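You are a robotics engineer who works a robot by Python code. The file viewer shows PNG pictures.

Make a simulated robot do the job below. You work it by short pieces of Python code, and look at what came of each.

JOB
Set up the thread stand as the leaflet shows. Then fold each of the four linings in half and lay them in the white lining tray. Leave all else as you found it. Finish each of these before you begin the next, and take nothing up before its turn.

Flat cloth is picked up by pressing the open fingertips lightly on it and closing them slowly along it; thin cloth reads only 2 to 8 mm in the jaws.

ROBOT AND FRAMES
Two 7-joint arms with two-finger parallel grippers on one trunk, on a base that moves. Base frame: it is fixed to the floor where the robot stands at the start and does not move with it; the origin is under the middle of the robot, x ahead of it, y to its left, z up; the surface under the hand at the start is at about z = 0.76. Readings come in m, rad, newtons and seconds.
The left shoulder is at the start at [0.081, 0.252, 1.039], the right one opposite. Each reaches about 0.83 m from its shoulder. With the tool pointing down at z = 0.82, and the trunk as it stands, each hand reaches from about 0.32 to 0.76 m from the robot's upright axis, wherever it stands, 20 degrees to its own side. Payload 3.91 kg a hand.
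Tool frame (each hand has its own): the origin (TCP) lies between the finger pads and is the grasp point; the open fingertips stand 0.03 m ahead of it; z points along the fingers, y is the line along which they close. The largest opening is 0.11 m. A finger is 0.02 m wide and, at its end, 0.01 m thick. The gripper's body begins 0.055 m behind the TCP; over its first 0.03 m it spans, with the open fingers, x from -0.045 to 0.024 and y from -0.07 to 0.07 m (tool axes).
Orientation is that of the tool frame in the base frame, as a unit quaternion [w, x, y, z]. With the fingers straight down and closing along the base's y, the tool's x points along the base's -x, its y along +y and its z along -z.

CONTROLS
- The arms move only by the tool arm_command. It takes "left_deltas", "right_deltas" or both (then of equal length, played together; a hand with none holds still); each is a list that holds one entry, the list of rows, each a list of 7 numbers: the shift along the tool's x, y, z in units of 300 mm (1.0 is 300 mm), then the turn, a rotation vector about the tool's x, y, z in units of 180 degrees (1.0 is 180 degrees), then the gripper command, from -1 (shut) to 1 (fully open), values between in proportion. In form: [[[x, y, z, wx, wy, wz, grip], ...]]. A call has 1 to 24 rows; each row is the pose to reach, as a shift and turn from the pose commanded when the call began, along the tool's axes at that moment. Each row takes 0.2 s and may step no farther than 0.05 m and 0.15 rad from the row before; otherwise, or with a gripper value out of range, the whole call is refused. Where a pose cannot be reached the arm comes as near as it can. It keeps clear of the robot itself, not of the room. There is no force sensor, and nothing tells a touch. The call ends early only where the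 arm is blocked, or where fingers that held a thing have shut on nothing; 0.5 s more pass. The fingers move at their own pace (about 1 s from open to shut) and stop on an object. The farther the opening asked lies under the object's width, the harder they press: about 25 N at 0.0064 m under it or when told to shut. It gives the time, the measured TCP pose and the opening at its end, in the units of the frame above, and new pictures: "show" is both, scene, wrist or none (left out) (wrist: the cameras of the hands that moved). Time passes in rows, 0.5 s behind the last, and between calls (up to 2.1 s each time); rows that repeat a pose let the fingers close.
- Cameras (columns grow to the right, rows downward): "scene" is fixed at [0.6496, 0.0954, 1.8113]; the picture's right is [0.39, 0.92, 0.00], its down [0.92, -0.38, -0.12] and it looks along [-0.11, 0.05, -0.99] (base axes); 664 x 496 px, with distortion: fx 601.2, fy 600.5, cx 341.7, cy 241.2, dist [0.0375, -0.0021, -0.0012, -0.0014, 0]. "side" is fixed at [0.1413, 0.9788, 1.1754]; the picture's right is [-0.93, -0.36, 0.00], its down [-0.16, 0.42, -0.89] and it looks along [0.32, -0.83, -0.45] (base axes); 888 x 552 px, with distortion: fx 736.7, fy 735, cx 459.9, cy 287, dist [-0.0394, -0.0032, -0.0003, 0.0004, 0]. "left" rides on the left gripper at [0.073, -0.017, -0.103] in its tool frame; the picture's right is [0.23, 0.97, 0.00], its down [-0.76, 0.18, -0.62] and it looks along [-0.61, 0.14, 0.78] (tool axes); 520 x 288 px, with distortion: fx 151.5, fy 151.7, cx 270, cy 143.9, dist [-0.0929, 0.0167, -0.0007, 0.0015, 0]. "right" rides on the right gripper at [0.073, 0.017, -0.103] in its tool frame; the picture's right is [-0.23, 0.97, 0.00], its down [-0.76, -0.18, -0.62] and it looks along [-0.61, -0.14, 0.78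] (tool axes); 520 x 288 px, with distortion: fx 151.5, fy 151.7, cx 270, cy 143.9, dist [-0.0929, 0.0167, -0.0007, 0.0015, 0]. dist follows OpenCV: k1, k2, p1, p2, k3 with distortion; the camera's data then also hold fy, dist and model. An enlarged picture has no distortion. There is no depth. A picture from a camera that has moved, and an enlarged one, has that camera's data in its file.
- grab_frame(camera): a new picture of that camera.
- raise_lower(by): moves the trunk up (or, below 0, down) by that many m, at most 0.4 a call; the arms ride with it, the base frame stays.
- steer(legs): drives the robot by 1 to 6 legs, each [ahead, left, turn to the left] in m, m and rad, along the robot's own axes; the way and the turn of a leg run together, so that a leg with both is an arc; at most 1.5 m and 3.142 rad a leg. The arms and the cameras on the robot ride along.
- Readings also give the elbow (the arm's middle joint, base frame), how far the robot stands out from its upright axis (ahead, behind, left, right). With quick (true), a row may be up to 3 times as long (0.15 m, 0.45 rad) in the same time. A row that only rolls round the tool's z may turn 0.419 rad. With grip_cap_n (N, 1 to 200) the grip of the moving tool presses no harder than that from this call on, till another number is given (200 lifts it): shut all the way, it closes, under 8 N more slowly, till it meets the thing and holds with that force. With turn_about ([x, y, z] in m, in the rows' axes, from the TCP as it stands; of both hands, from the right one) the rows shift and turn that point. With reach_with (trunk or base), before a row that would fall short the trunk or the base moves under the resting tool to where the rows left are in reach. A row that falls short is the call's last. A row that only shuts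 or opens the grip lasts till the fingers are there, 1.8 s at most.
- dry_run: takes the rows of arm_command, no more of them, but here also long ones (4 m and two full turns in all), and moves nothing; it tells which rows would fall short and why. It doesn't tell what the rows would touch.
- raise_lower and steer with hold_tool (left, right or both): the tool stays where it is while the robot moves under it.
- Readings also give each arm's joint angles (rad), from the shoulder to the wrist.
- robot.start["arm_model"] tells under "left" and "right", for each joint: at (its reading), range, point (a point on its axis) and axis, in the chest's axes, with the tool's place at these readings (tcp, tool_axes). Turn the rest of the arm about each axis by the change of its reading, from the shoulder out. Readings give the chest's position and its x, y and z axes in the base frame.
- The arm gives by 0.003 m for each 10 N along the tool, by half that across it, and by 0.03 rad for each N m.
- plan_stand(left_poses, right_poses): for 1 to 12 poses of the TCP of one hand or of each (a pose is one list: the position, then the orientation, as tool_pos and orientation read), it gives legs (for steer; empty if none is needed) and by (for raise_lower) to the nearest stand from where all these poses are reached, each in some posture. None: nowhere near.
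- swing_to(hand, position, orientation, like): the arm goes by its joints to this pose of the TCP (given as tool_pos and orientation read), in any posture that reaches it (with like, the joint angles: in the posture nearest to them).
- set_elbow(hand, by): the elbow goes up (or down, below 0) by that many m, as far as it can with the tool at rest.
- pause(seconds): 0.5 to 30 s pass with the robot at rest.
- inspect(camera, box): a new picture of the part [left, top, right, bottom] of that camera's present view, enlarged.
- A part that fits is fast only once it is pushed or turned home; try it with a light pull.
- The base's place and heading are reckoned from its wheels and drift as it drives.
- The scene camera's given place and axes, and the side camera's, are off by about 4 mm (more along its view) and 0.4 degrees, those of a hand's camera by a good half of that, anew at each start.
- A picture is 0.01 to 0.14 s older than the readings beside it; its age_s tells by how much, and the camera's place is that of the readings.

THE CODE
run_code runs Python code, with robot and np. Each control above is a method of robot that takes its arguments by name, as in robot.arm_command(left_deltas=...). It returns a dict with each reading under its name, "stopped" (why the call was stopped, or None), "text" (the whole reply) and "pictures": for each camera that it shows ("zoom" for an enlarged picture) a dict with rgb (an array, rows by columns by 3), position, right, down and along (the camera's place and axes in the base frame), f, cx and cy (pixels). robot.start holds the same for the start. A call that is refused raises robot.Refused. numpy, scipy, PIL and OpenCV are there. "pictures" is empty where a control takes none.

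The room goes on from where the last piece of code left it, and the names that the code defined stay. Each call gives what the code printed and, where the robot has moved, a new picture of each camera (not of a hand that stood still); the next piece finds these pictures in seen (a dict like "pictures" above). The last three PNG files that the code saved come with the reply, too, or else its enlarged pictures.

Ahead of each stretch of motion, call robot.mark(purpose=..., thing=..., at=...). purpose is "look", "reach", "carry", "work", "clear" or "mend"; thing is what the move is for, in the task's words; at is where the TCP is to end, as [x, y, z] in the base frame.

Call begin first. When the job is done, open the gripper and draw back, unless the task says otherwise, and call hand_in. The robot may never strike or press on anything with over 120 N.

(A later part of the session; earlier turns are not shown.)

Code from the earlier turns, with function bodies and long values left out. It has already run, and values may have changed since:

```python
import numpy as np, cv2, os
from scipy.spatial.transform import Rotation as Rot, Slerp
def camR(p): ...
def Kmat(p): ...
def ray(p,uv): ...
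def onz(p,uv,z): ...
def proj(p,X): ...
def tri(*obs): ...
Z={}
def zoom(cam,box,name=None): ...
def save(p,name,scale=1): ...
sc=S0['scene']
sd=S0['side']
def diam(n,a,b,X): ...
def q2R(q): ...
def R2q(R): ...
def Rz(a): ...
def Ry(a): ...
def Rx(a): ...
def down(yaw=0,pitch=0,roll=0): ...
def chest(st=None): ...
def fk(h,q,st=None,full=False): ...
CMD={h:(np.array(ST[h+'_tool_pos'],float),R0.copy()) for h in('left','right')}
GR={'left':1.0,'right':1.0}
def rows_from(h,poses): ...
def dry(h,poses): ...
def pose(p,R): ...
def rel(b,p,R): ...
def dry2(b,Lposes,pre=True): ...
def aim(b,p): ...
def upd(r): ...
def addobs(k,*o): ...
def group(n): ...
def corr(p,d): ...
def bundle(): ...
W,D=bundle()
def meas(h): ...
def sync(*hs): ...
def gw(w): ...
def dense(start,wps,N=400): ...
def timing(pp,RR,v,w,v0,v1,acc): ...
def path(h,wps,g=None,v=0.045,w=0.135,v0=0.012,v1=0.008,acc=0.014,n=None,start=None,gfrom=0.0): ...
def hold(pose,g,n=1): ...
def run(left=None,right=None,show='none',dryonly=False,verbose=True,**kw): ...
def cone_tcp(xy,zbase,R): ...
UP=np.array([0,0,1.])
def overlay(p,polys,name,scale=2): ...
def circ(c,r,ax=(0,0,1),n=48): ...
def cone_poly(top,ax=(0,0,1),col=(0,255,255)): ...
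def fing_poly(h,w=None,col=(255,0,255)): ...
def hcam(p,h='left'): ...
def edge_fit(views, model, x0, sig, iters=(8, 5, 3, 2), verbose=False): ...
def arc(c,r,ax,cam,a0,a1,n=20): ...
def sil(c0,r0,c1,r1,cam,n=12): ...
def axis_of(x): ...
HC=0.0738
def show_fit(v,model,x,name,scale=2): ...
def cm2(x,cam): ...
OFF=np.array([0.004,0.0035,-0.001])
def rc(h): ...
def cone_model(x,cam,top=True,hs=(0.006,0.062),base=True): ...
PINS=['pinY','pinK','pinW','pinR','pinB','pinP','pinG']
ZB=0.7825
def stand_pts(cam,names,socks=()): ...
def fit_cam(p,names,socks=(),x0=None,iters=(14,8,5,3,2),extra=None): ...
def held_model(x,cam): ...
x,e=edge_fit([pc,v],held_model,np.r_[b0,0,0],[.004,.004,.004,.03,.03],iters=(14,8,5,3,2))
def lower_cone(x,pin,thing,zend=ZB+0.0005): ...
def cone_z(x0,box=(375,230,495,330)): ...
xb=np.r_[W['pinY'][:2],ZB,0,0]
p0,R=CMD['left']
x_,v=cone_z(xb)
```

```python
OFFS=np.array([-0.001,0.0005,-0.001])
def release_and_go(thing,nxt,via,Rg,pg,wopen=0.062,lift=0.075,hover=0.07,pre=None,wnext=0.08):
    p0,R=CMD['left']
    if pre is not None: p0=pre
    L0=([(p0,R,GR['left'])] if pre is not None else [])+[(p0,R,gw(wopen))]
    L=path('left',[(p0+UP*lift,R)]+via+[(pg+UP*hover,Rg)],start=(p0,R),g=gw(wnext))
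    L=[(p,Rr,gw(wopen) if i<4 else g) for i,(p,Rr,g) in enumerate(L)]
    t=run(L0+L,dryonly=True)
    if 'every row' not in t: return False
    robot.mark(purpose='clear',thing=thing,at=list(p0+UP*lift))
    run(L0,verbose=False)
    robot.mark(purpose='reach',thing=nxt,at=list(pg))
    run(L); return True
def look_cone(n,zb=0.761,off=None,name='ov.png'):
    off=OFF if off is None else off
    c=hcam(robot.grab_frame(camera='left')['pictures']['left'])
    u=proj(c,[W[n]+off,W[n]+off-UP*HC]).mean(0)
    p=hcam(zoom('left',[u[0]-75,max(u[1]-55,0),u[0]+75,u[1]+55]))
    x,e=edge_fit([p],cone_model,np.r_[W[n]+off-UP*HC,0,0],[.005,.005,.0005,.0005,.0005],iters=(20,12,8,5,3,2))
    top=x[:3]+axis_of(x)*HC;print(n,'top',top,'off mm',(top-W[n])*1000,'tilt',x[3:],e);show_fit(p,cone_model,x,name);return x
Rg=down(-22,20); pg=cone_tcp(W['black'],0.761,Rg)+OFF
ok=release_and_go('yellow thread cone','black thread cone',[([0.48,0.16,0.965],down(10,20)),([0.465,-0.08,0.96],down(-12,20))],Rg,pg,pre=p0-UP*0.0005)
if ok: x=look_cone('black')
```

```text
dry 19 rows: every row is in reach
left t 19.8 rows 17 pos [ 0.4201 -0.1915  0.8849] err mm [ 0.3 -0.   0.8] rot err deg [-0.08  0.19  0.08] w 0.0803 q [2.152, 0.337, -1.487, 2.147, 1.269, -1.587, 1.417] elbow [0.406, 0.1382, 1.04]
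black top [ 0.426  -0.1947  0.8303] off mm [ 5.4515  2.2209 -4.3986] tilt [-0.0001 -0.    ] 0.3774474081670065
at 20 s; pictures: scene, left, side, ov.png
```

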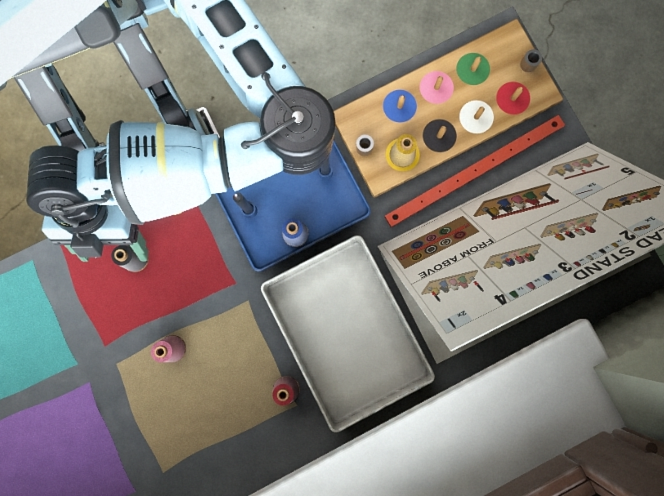

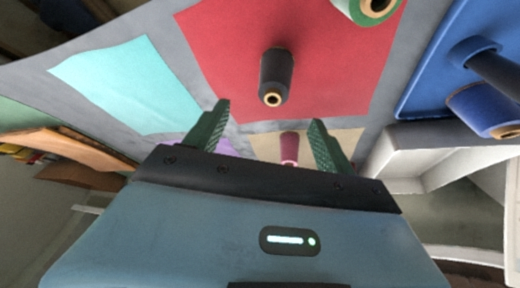

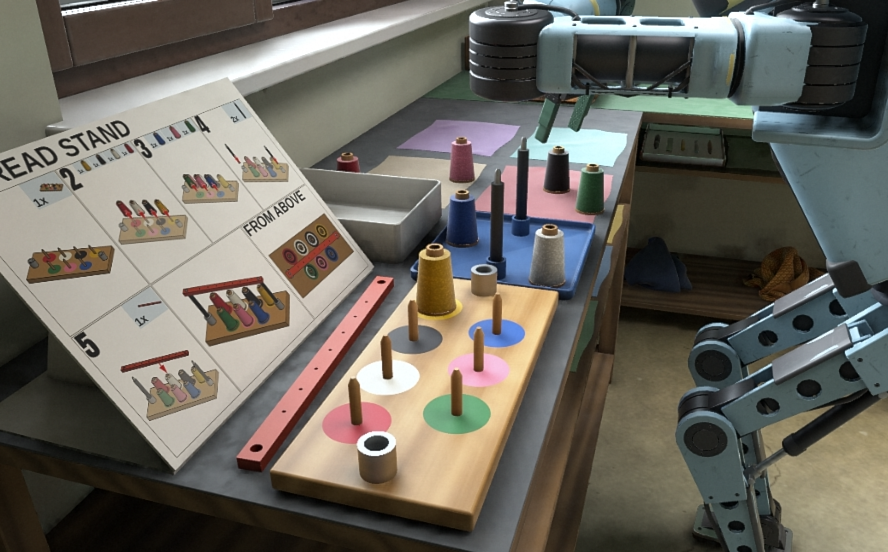

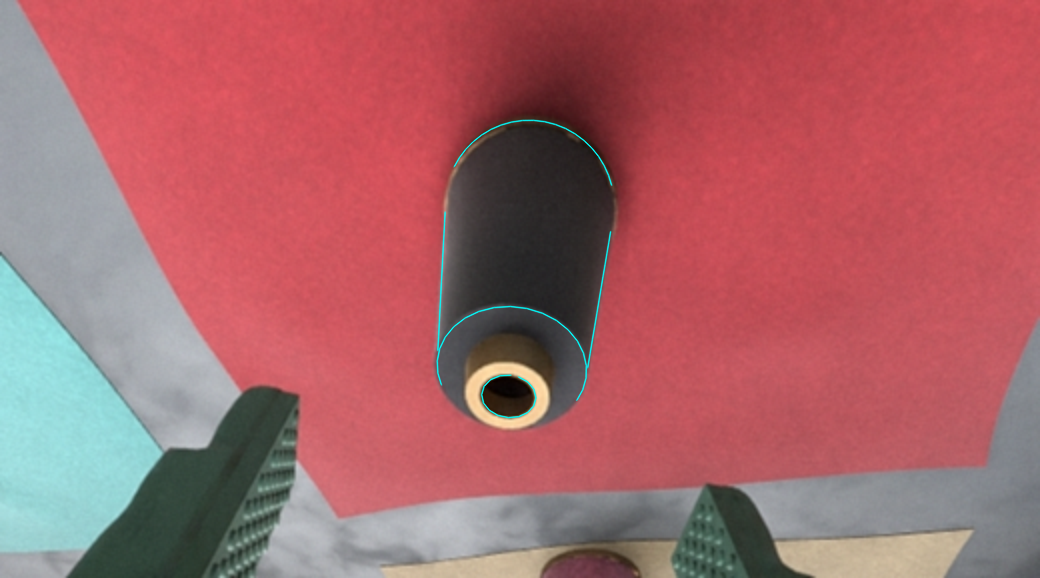

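```python
def grasp_cone(x,n,thing,Rg,zb=0.761):
    top=x[:3]+axis_of(x)*HC;c=np.array(seen['left']['position']) if 'left' in seen else None
    zt=W[n][2]-0.002;t=c+(top-c)*(zt-c[2])/(top[2]-c[2])
    pg=cone_tcp(t,zb-0.0015,Rg);sync('left')
    robot.mark(purpose='reach',thing=thing,at=list(pg))
    L=path('left',[(pg+UP*0.04,Rg),(pg,Rg)],v=0.025);L+=hold(L[-1],-1,1)
    r=run(L);assert 0.035<r['left_width']<0.046
def carry_cone(pin,thing,via,Rp,off=None,lift=0.06,zh=0.842):
    ph=cone_tcp(W[pin],zh,Rp)+(OFFS if off is None else off);sync('left');p0,R=CMD['left']
    L=path('left',[(p0+UP*lift,R)]+via+[(ph+UP*0.03,Rp),(ph,Rp)])
    t=run(L,dryonly=True)
    if 'every row' not in t: return False
    robot.mark(purpose='carry',thing=thing,at=list(ph-UP*(zh-ZB)))
    run(L);return True
def look_held(pin,free,placed=()):
    pm,Rm_=meas('left')
    p=hcam(zoom('left',[180,10,370,170]))
    u=proj(corr(sd,D['side']),W[pin]+UP*0.01)
    v=corr(zoom('side',[u[0]-60,u[1]-75,u[0]+60,u[1]+65]),D['side'])
    ex=(lambda cam:[q for n in placed for q in cone_model(np.r_[W[n][:2],ZB,0,0],cam)]) if placed else None
    pc,xc,e=fit_cam(p,free,socks=['sockR','sockL'] ,x0=np.r_[-0.001,-0.001,0.001,0,0,0],extra=ex);print('cam corr',xc[:3]*1000,np.degrees(xc[3:]),e)
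    b0=pm+0.015*Rm_[:,2]-UP*0.04+xc[:3]
    x,e=edge_fit([pc,v],held_model,np.r_[b0,0,0],[.004,.004,.004,.03,.03],iters=(14,8,5,3,2));print('cone',x,e,'in hand',(x[:3]-b0)*1000,'to pin mm',(W[pin]-x[:3])*1000)
    overlay(pc,[(q,(0,255,255)) for q in held_model(x,pc)+stand_pts(pc,free)+(ex(pc) if ex else [])],'ov.png')
    overlay(v,[(q,(0,255,255)) for q in held_model(x,v)+stand_pts(v,free)],'ov2.png',1)
    return x
grasp_cone(x,'black','black thread cone',Rg)
Rp=down(20,20)
if carry_cone('pinK','black thread cone',[([0.485,-0.05,0.955],down(-8,20)),([0.49,0.2,0.96],down(12,20))],Rp):
    x=look_held('pinK',PINS[1:],['pinY'])
```

```text
left t 22.1 rows 5 pos [ 0.4192 -0.1923  0.8131] err mm [ 0.  -0.  -0.5] rot err deg [ 0.11 -0.21 -0.11] w 0.0403 q [2.042, 0.333, -1.62, 2.14, 1.084, -1.511, 1.442] elbow [0.4038, 0.137, 1.0001]
dry 19 rows: every row is in reach
left t 26.9 rows 19 pos [0.4204 0.3765 0.8953] err mm [ 0.7 -0.5  0.2] rot err deg [-0.22 -0.03 -0.16] w 0.0403 q [2.122, 1.747, -1.435, 1.953, 1.431, -1.365, 0.569] elbow [0.0541, 0.39, 1.0441]
cam corr [-0.0153 -0.3013  1.5183] [ 0.1007 -0.159   0.1056] 0.028373180336089137
cone [ 0.4261  0.3777  0.8431 -0.0042 -0.0048] 0.18467979411701732 in hand [ 0.8346 -0.2095  0.3619] to pin mm [ -0.5818   0.5663 -14.0885]
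at 27 s; pictures: scene, left, side, ov.png, ov2.png
```

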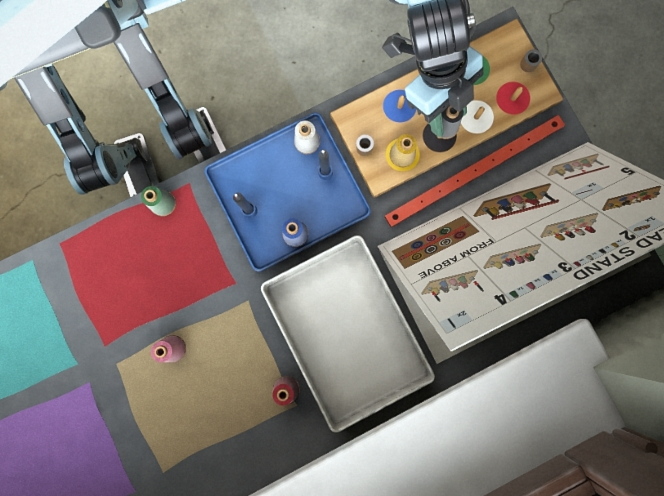

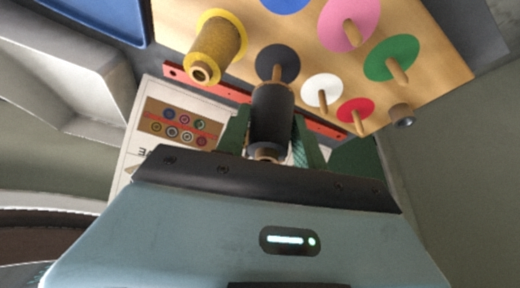

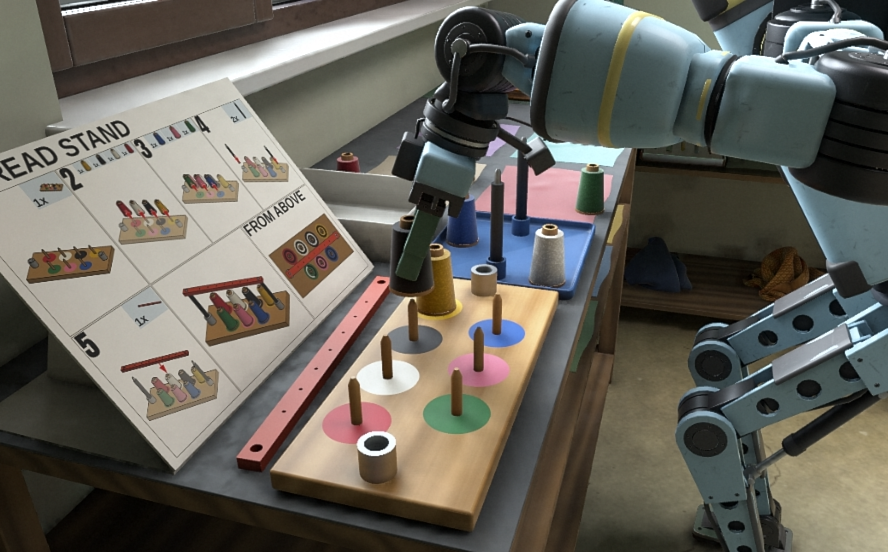

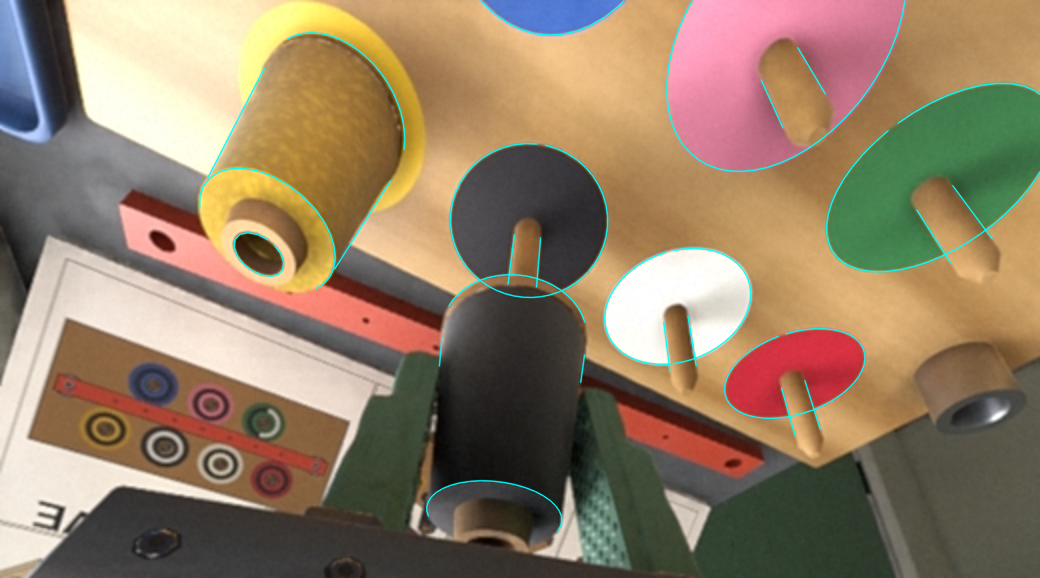

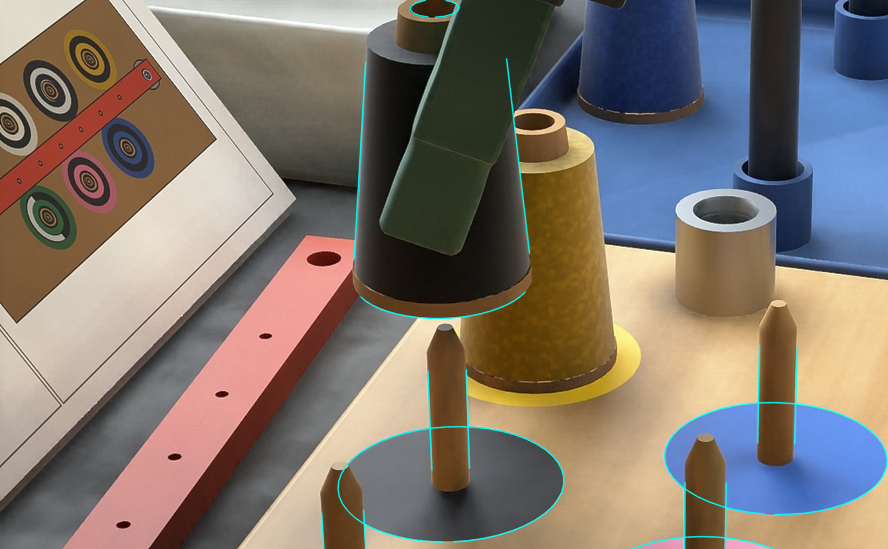

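```python
r=lower_cone(x,'pinK','black thread cone',zend=ZB-0.001)
pm,Rm_=meas('left')
def toolgrid(pm,Rm_):
    o=[]
    def box(x0,x1,y0,y1,z0,z1,col):
        for z in(z0,z1): o.append((np.array([[x0,y0,z],[x1,y0,z],[x1,y1,z],[x0,y1,z],[x0,y0,z]])@Rm_.T+pm,col))
        for x_ in(x0,x1):
            for y in(y0,y1): o.append((np.array([[x_,y,z0],[x_,y,z1]])@Rm_.T+pm,col))
    box(-.045,.024,-.07,.07,-.085,-.055,(255,0,255))
    box(-.065,-.035,-.02,.02,-.125,-.085,(255,255,0))
    box(.06,.095,-.035,0,-.125,-.09,(0,255,255))
    return o
v=corr(zoom('side',[360,110,580,340]),D['side']);overlay(v,toolgrid(pm,Rm_),'ov.png',1)
v=corr(zoom('scene',[380,20,500,160]),D['scene']);overlay(v,toolgrid(pm,Rm_),'ov2.png',1)
```

```text
left t 28.3 rows 6 pos [0.4191 0.3778 0.8346] err mm [-0.7  0.7  0.9] rot err deg [ 0.04 -0.11 -0.11] w 0.0403 q [2.018, 1.752, -1.532, 1.957, 1.361, -1.173, 0.604] elbow [0.0529, 0.3899, 1.0451]
at 28 s; pictures: scene, left, side, ov.png, ov2.png
```

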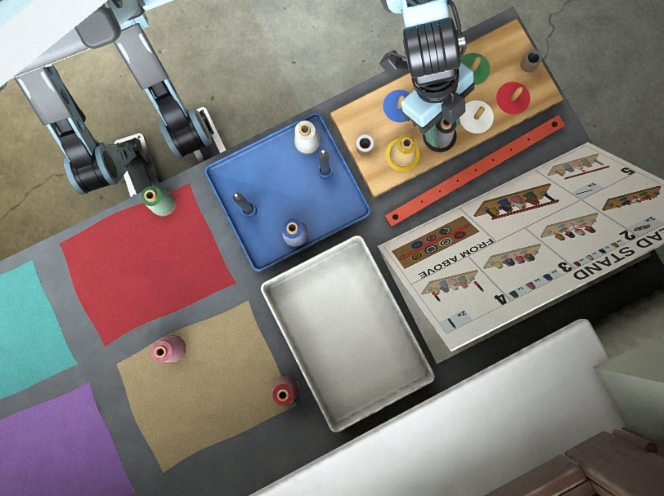

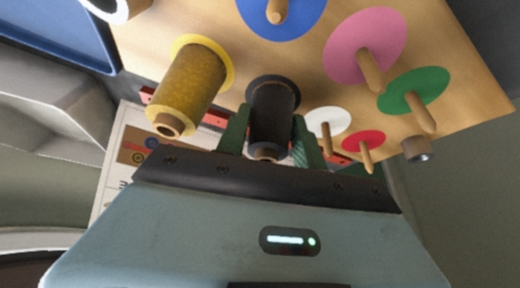

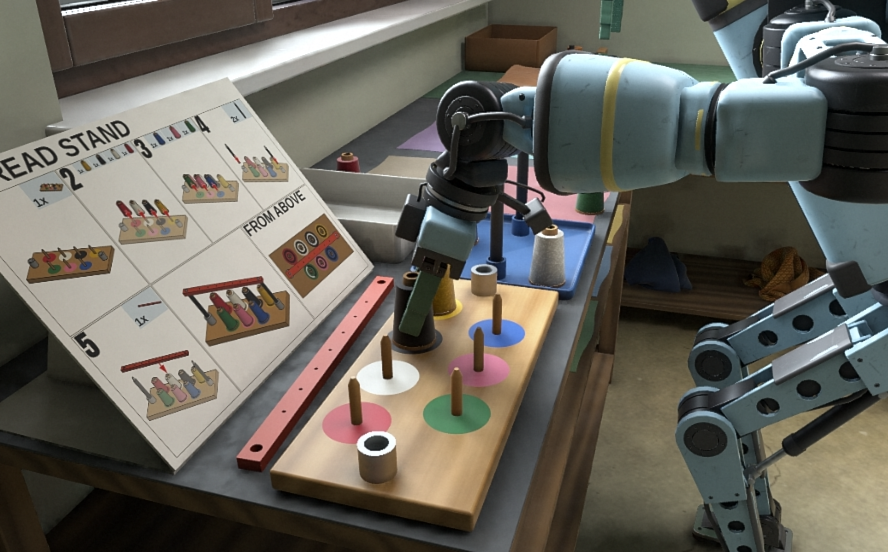

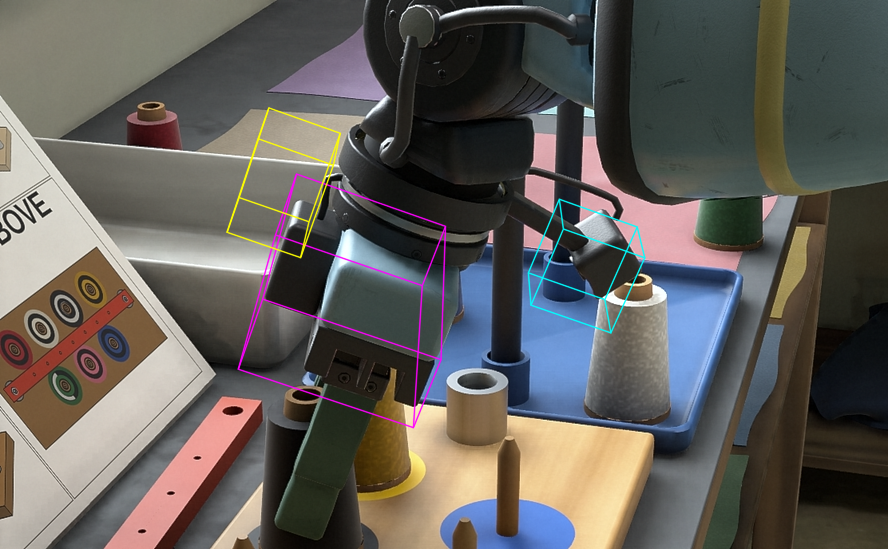

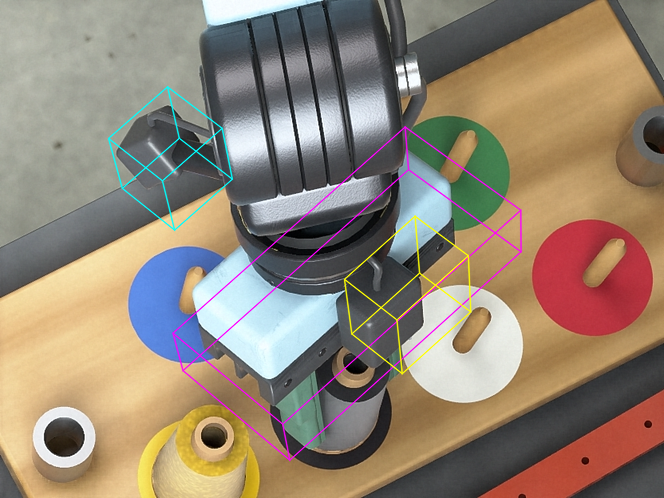

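```python
Rg=down(8,3); OFFW=np.array([0.002,0.001,-0.001]); pg=cone_tcp(W['white'],0.764,Rg)+OFFW
ok=release_and_go('black thread cone','white thread cone',[([0.365,0.27,0.93],down(13,8)),(pg+[0,0.02,0.095],Rg)],Rg,pg,wnext=0.075)
if ok: x=look_cone('white',off=OFFW)
```

```text
dry 11 rows: every row is in reach
left t 31.3 rows 10 pos [0.3427 0.1606 0.8871] err mm [ 0.7  0.1 -0.9] rot err deg [0.34 0.15 0.38] w 0.0754 q [2.047, 1.517, -1.307, 2.452, 1.639, -1.655, 1.087] elbow [0.13, 0.3881, 1.042]
white top [0.3407 0.1603 0.8371] off mm [-0.0971  0.6971 -0.9001] tilt [-0.      0.0001] 0.23022753788049571
at 31 s; pictures: scene, left, side, ov.png
```

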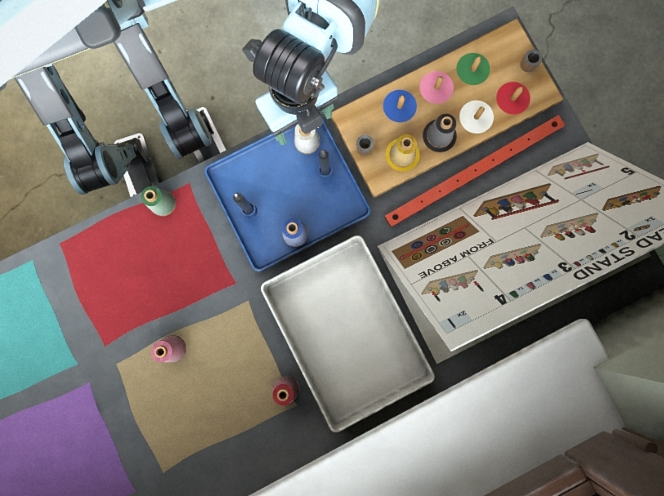

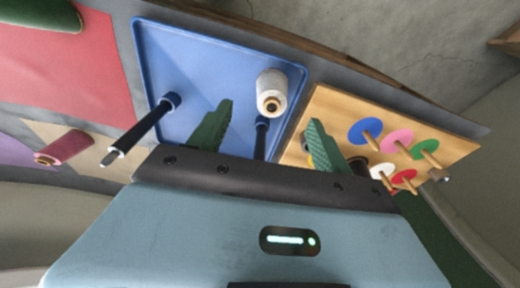

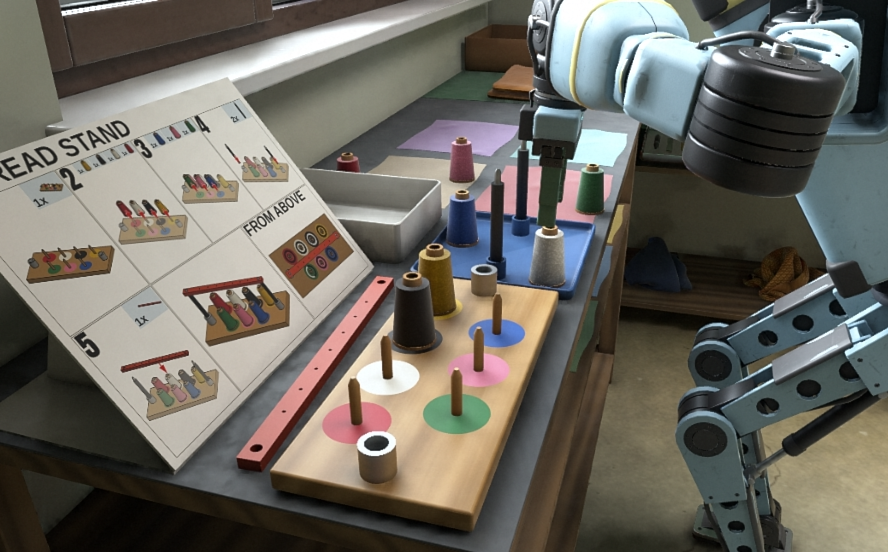

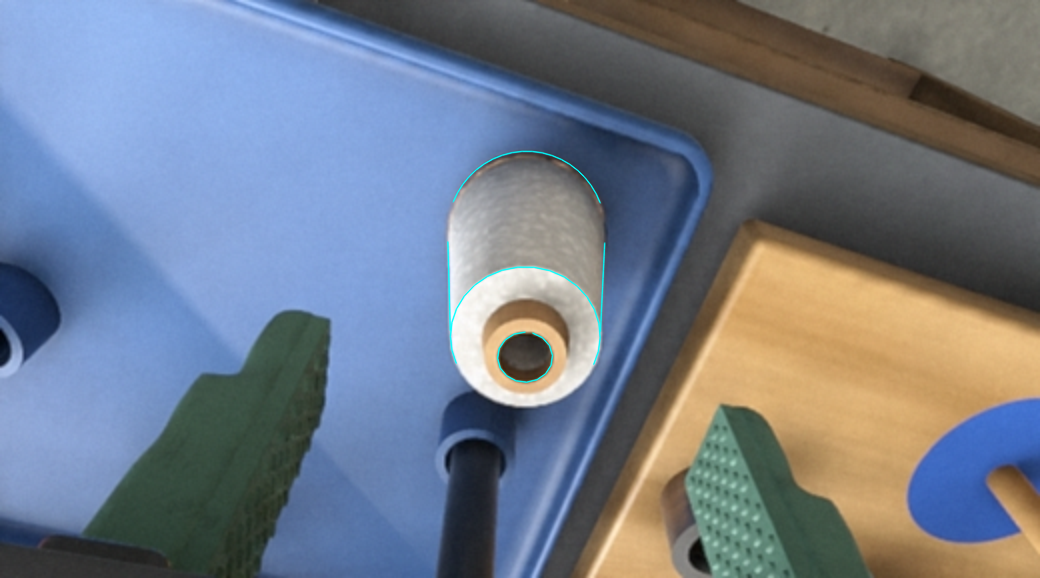

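```python
sync('left')
t=run(path('left',[(pg,Rg)]),dryonly=True)
if 'every row' in t:
    grasp_cone(x,'white','white thread cone',Rg,zb=0.766)
    Rp=down(15,3)
    if carry_cone('pinW','white thread cone',[([0.35,0.26,0.935],down(10,3)),([0.395,0.40,0.94],down(14,3))],Rp,lift=0.07):
        x=look_held('pinW',PINS[2:],['pinY','pinK'])
```

```text
dry 4 rows: every row is in reach
left t 33.6 rows 5 pos [0.3401 0.1597 0.8193] err mm [-0.4 -0.7 -0.2] rot err deg [-0.43 -0.13 -0.09] w 0.04 q [1.88, 1.532, -1.412, 2.463, 1.428, -1.473, 1.077] elbow [0.1249, 0.389, 1.032]
dry 12 rows: every row is in reach
left t 36.4 rows 12 pos [0.4185 0.4522 0.8968] err mm [0.8 0.2 0.8] rot err deg [ 0.18  0.02 -0.05] w 0.04 q [2.047, 1.581, -1.319, 1.482, 1.548, -1.662, 0.164] elbow [0.1089, 0.3901, 1.044]
cam corr [ 1.9629 -1.6828  0.5102] [0.4613 0.0393 0.2338] 0.14409461310955946
cone [ 0.4207  0.4521  0.8418  0.0036 -0.019 ] 0.24558773770420067 in hand [-0.543   1.3165 -0.5037] to pin mm [ -1.1771  -0.4079 -12.9025]
at 36 s; pictures: scene, left, side, ov.png, ov2.png
```

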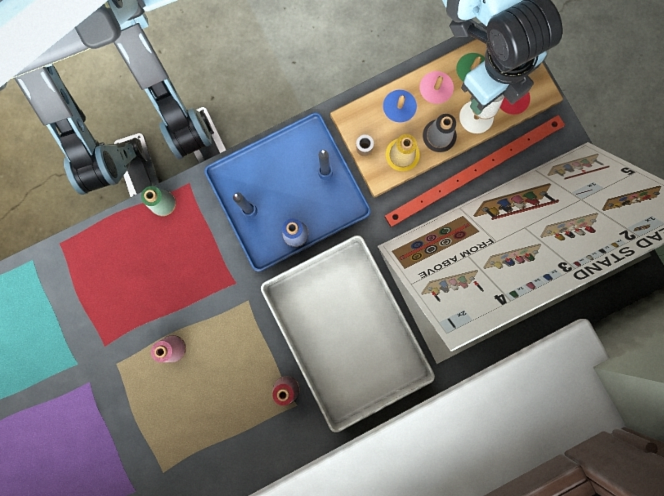

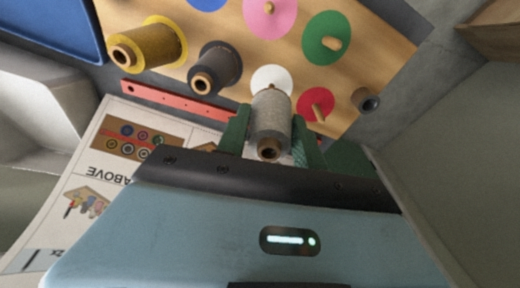

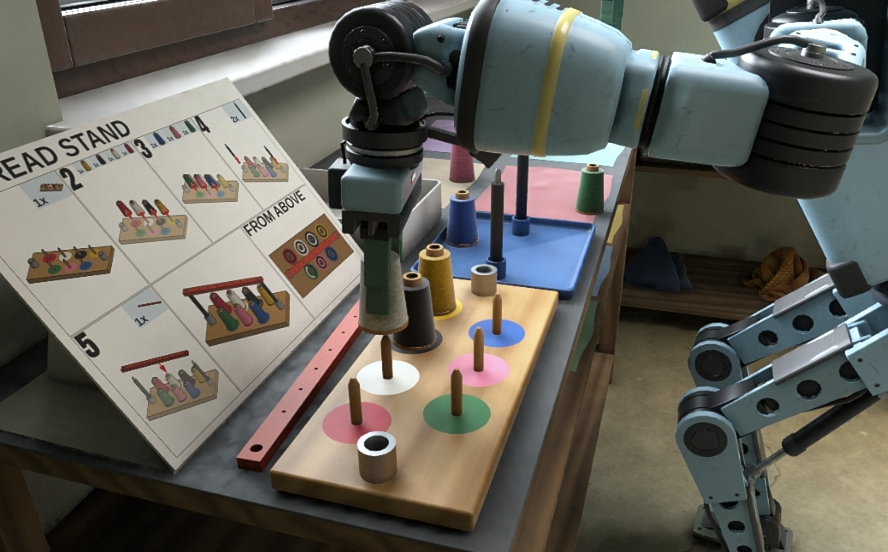

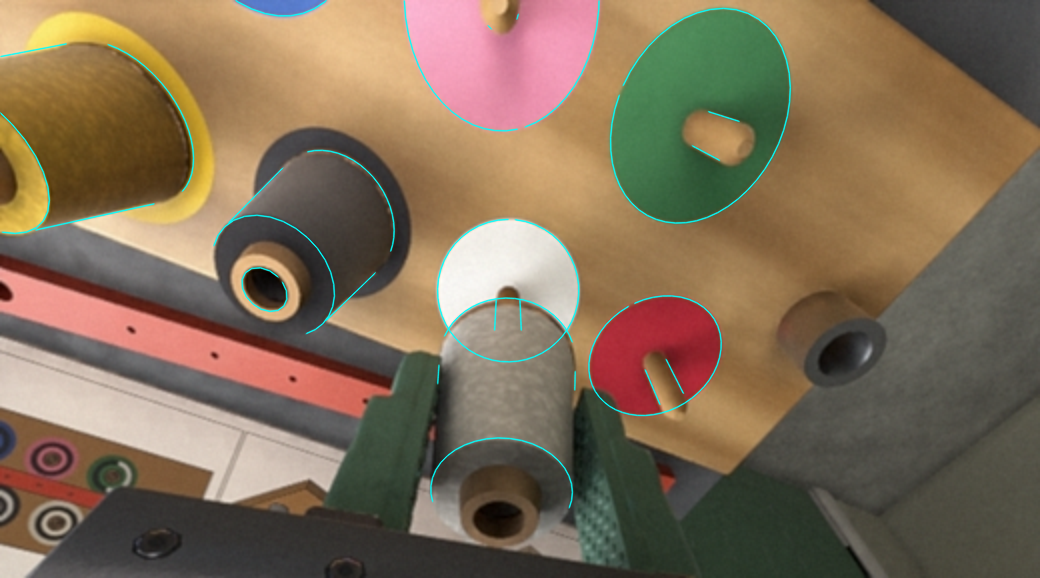

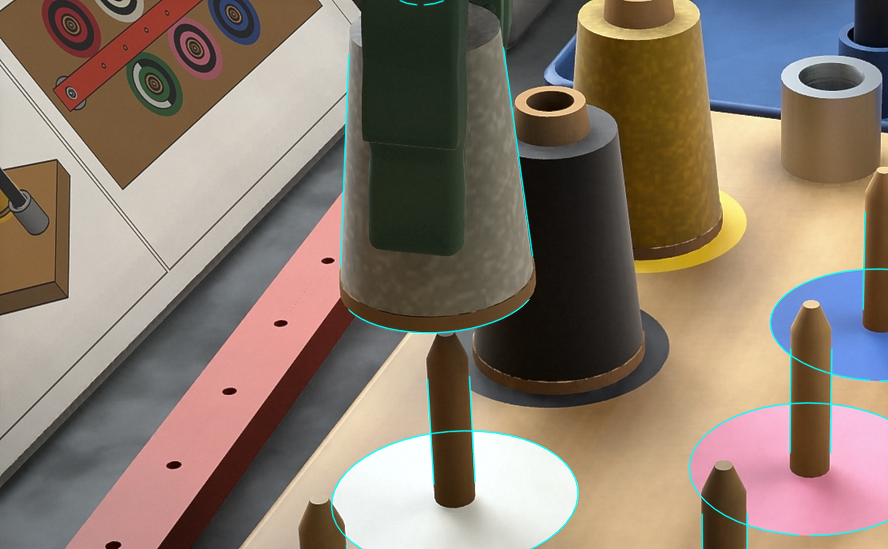

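```python
r=lower_cone(x,'pinW','white thread cone',zend=ZB-0.001)
SC=lambda n:corr(Z[n],D['scene']); SD=lambda n:corr(Z[n],D['side'])
print(tri((SC('sc_tray'),(135,143)),(SD('sd_tray'),(716,217))))
e=onz(SC('sc_red'),[(318,0),(562,497)],0.819);print(e)
u=(e[1]-e[0]);u/=np.linalg.norm(u);nw=np.array([u[1],-u[0],0]);print('cone to wall',(W['red']-e[0])@nw)
def clear_wall(R,w):
    p=cone_tcp(W['red'],0.761,R);pts=[]
    for z in np.linspace(-0.055,0.033,45):
        th=0.011 if z>0.008 else 0.018
        for sx in(-.011,.011):
            for sy in(-1,1): pts.append([sx,sy*(w/2+th),z])
    q=np.array(pts)@R.T+p;q=q[q[:,2]<0.824];return ((q-e[0])@nw).min()
for yaw,pit in[(-60,20),(-65,22),(-70,22),(-70,25),(-75,25),(-80,25)]:
    R=down(yaw,pit);pg=cone_tcp(W['red'],0.761,R)+OFF
    print(yaw,pit,round(clear_wall(R,0.066),4),dry('left',[(CMD['left'][0]+UP*0.1,CMD['left'][1]),(np.array([.55,.15,.96]),down(-25,15)),(pg+UP*0.07,R),(pg,R)])[:200])
```

```text
left t 38.3 rows 6 pos [0.4174 0.4524 0.8375] err mm [ 0.3 -0.4  1. ] rot err deg [-0.06  0.17 -0.03] w 0.04 q [1.934, 1.593, -1.389, 1.484, 1.588, -1.478, 0.154] elbow [0.1049, 0.391, 1.0402]
(array([ 0.5555, -0.0049,  0.8195]), [0.0005, 0.0005])
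[[ 0.6602 -0.0009  0.819 ]
 [ 0.8071  0.0102  0.819 ]]
cone to wall 0.04111419596487582
-60 20 0.0011 every row is in reach
-65 22 0.0038 every row is in reach
-70 22 0.0074 every row is in reach
-70 25 0.0055 every row is in reach
-75 25 0.0094 every row is in reach
-80 25 0.0136 every row is in reach
at 38 s; pictures: scene, left, side
```

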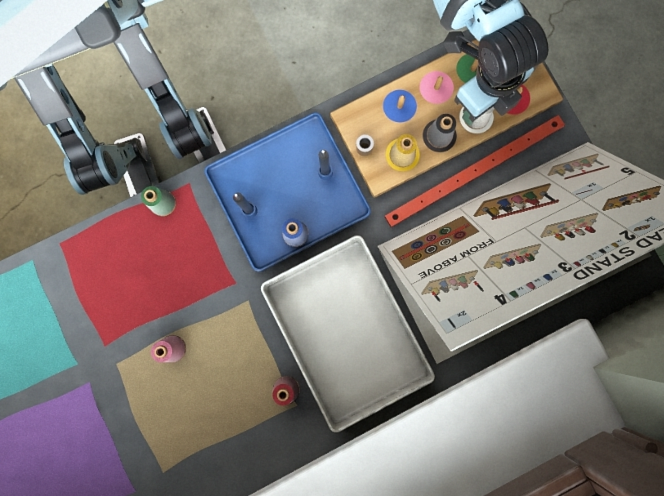

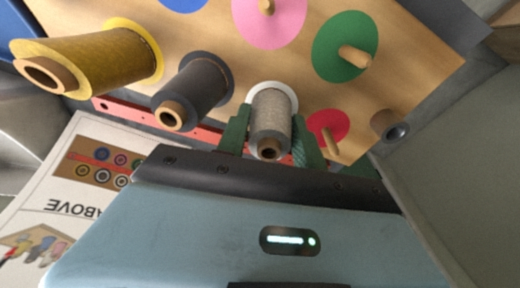

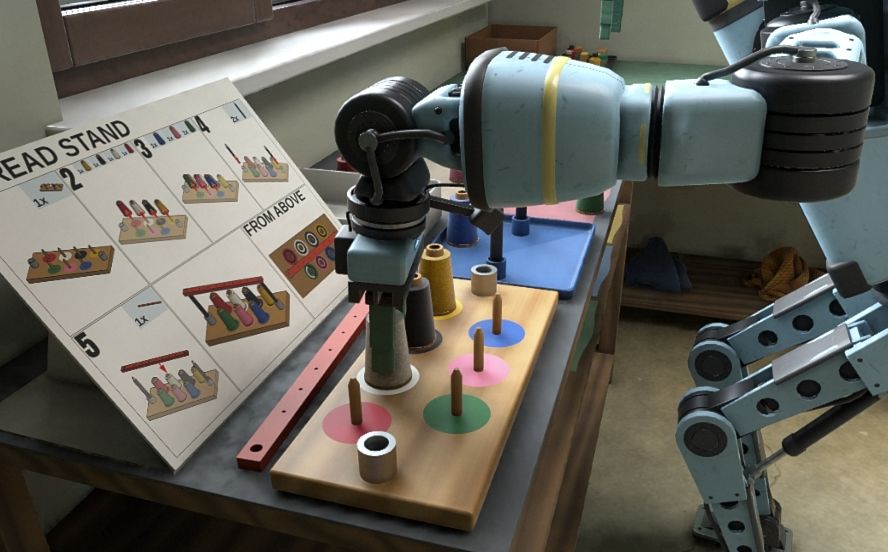

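```python
print('sill',tri((corr(sc,D['scene']),(584,319)),(corr(sd,D['side']),(48,126))))
Rg=down(-80,22); OFFR=np.array([0.003,0.002,-0.001]); pg=cone_tcp(W['red'],0.761,Rg)+OFFR
ok=release_and_go('white thread cone','red thread cone',[([0.50,0.28,0.955],down(-15,10)),([0.65,0.06,0.945],down(-60,19))],Rg,pg,wnext=0.07)
if ok: x=look_cone('red',off=OFFR)
```

```text
sill (array([0.7963, 0.4192, 0.9803]), [0.0214, 0.0214])
dry 19 rows: every row is in reach
left t 43.2 rows 18 pos [ 0.7305 -0.0311  0.8829] err mm [-1.3 -1.8 -1. ] rot err deg [ 0.14  0.02 -0.16] w 0.0699 q [2.129, 0.18, -1.278, 0.445, 1.646, -1.508, -1.141] elbow [0.4139, 0.087, 1.038]
red top [ 0.7328 -0.0331  0.8352] off mm [3.0982 3.7325 0.421 ] tilt [-0.  0.] 0.22153654706716408
at 43 s; pictures: scene, left, side, ov.png
```

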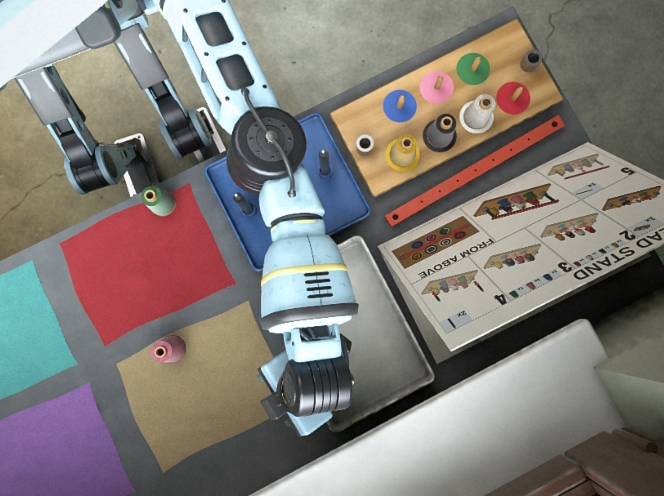

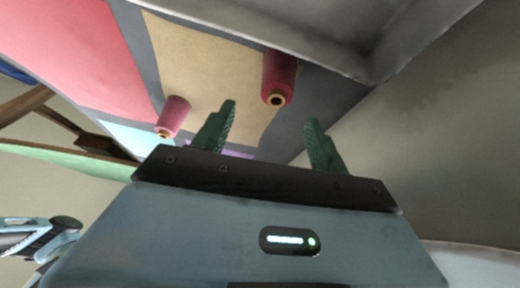

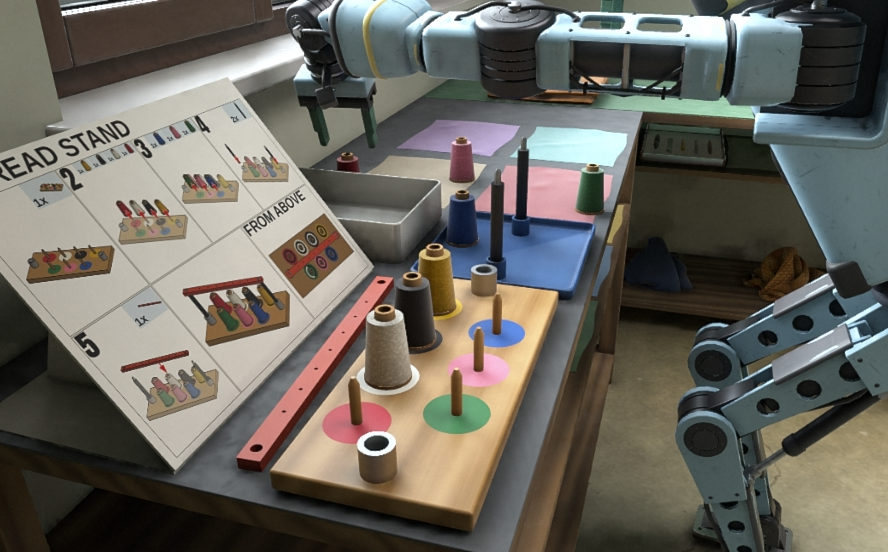

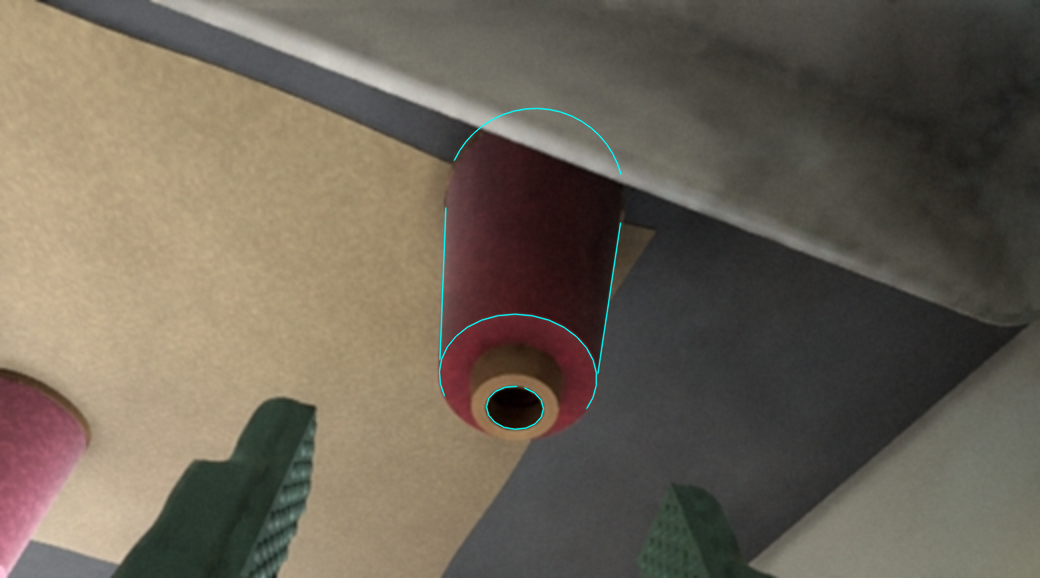

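```python
scw=corr(sc,D['scene']);sdw=corr(sd,D['side'])
a=zoom('side',[30,0,330,160],'sd_sill')
for z in(0.85,0.9,0.95,1.0):
    q=onz(scw,[(252,493),(584,319)],z);print(z,q,proj(corr(Z['sd_sill'],D['side']),q))
overlay(corr(Z['sd_sill'],D['side']),[(onz(scw,[(252,493),(584,319)],z),c) for z,c in[(0.85,(255,0,0)),(0.9,(0,255,0)),(0.95,(0,0,255)),(1.0,(255,255,0))]],'ov.png',1)
```

```text
0.85 [[ 0.8453 -0.1317  0.85  ]
 [ 0.8018  0.4493  0.85  ]] [[844.2438 379.4084]
 [135.9994 750.8731]]
0.9 [[ 0.8351 -0.1197  0.9   ]
 [ 0.7939  0.4311  0.9   ]] [[840.8352 302.3221]
 [158.9731 612.7198]]
0.95 [[ 0.825  -0.1078  0.95  ]
 [ 0.786   0.413   0.95  ]] [[837.2282 220.7494]
 [182.5248 471.0908]]
1.0 [[ 0.8148 -0.0958  1.    ]
 [ 0.7781  0.3948  1.    ]] [[833.405  134.2869]
 [206.6765 325.8532]]
at 43 s; pictures: ov.png
```

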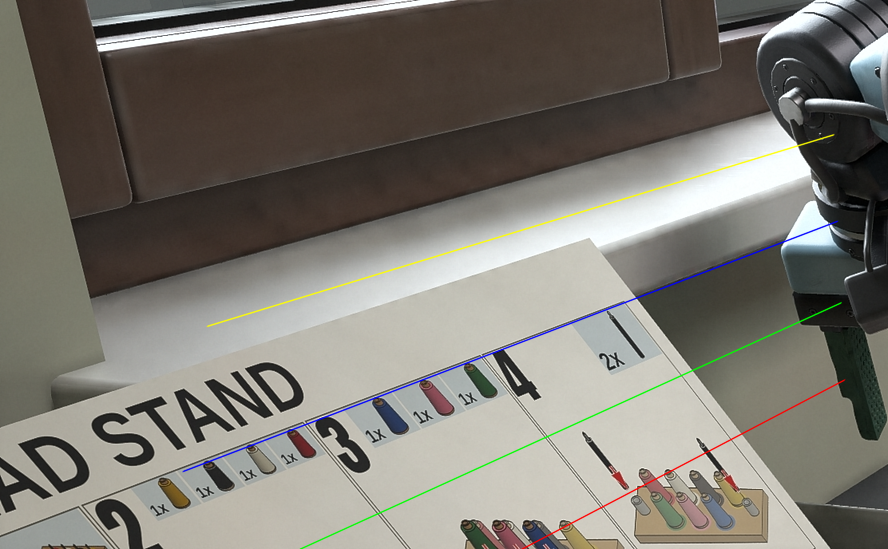

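```python
seen_left=seen.get('left') if isinstance(seen,dict) else None
def grasp_cone(x,n,thing,Rg,zb=0.761):
    top=x[:3]+axis_of(x)*HC;pm,Rm_=meas('left');c=pm+Rm_@np.array([0.073,-0.017,-0.103])
    zt=W[n][2]-0.0015;t=c+(top-c)*(zt-c[2])/(top[2]-c[2])
    pg=cone_tcp(t,zb-0.0015,Rg);sync('left')
    L=path('left',[(pg+UP*0.04,Rg),(pg,Rg)],v=0.025);L+=hold(L[-1],-1,1)
    assert 'every row' in run(L,dryonly=True)
    robot.mark(purpose='reach',thing=thing,at=list(pg))
    r=run(L);assert 0.035<r['left_width']<0.046
grasp_cone(x,'red','red thread cone',Rg)
Rp=down(20,22)
if carry_cone('pinR','red thread cone',[([0.64,0.06,0.95],down(-58,22)),([0.48,0.33,0.955],down(-5,22))],Rp,lift=0.08):
    x=look_held('pinR',PINS[3:],['pinY','pinK','pinW'])
```

```text
dry 5 rows: every row is in reach
left t 45.1 rows 5 pos [ 0.7324 -0.0284  0.8134] err mm [-0.1  0.9 -0. ] rot err deg [ 0.09 -0.05 -0.08] w 0.0406 q [2.03, 0.138, -1.257, 0.349, 1.609, -1.415, -1.232] elbow [0.4131, 0.0739, 1.0049]
dry 20 rows: every row is in reach
left t 50.5 rows 20 pos [0.4067 0.5234 0.8943] err mm [-0.4 -0.5 -0.6] rot err deg [0.03 0.09 0.32] w 0.0403 q [2.021, 1.754, -1.372, 1.485, 1.555, -1.258, 0.096] elbow [0.0519, 0.39, 1.049]
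cam corr [ 0.9262 -0.2902  2.021 ] [ 0.1123 -0.0491  0.2696] 0.0
cone [ 0.4122  0.5245  0.846  -0.0128  0.0049] 0.23875148074825608 in hand [-0.6894 -0.6049  3.614 ] to pin mm [  1.216    0.8267 -17.0873]
at 50 s; pictures: scene, left, side, ov.png, ov2.png
```

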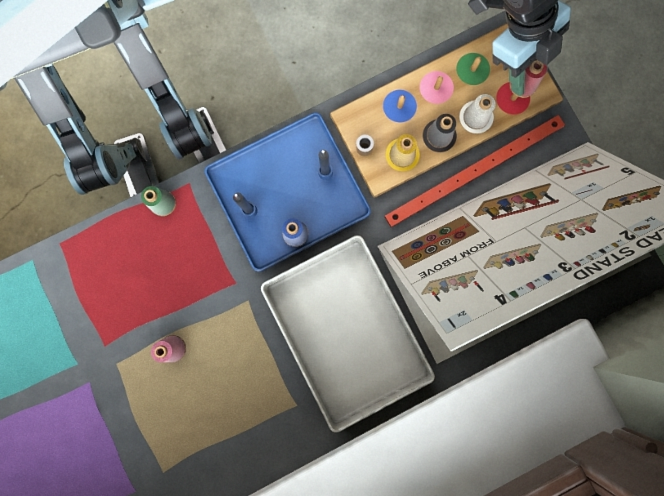

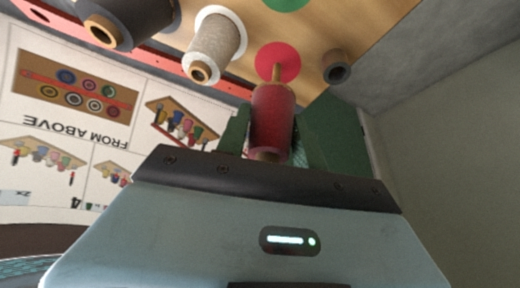

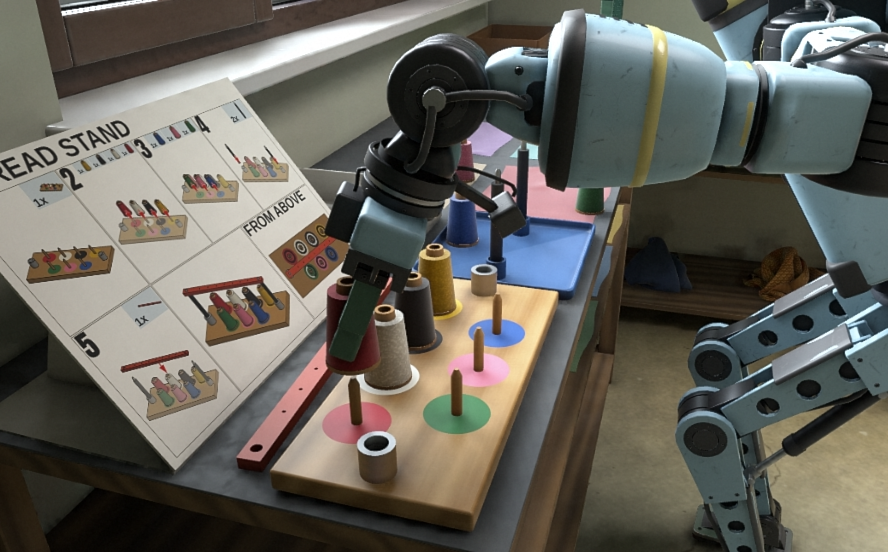

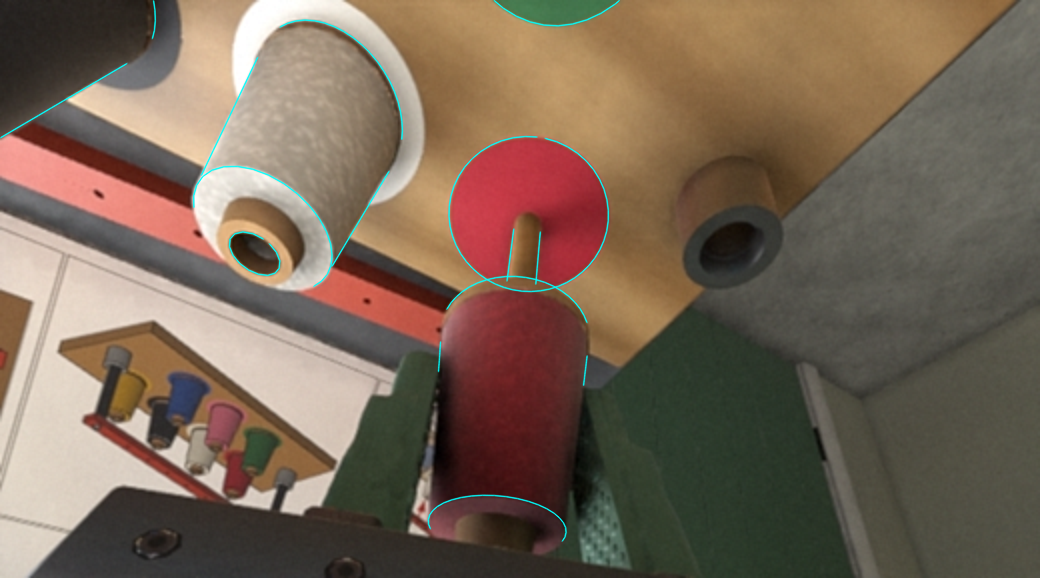

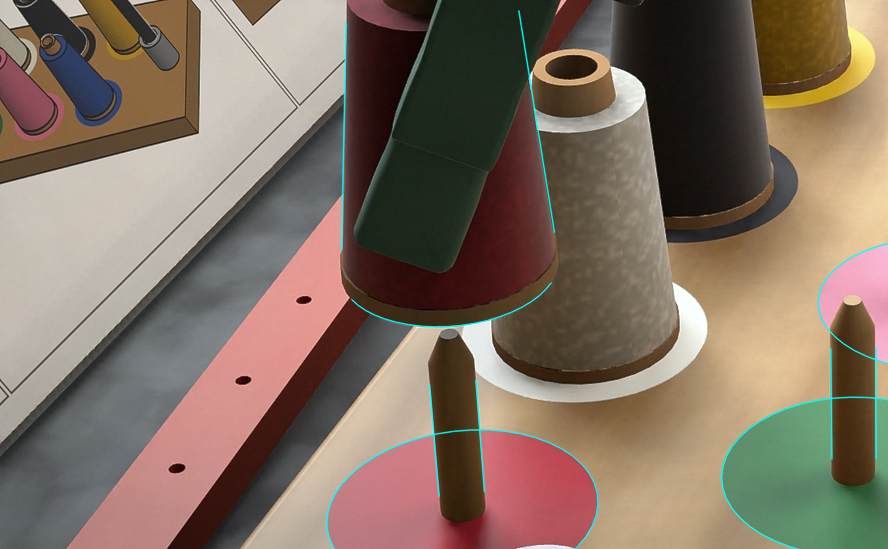

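```python
def seat(x,pin,thing):
    r=lower_cone(x,pin,thing,zend=ZB-0.001)
    e=meas('left')[0]-CMD['left'][0]; assert np.linalg.norm(e)<0.0035, e
seat(x,'pinR','red thread cone')
Rg=down(-10,5); OFFB=np.array([0.002,0.001,-0.001]); pg=cone_tcp(W['blue'],0.764,Rg)+OFFB
ok=release_and_go('red thread cone','blue thread cone',[([0.47,0.33,0.955],down(8,14)),(pg+[0,0.04,0.12],down(-8,6))],Rg,pg,wnext=0.075)
if ok: x=look_cone('blue',off=OFFB)
```

```text
left t 52.0 rows 6 pos [0.408  0.5232 0.8307] err mm [-0.6 -0.8  0.9] rot err deg [-0.21 -0.36 -0.1 ] w 0.0403 q [1.927, 1.744, -1.485, 1.478, 1.58, -1.058, 0.105] elbow [0.0558, 0.391, 1.0481]
dry 16 rows: every row is in reach
left t 56.2 rows 15 pos [0.4855 0.0779 0.8895] err mm [-2.  -0.7  1.6] rot err deg [-0.13 -0.05 -0.23] w 0.0754 q [2.049, 1.009, -1.309, 2.026, 1.527, -1.686, 0.829] elbow [0.2839, 0.3229, 1.024]
blue top [0.4871 0.08   0.8376] off mm [ 0.2787  2.6091 -0.2223] tilt [-0. -0.] 0.19052795468731695
at 56 s; pictures: scene, left, side, ov.png
```

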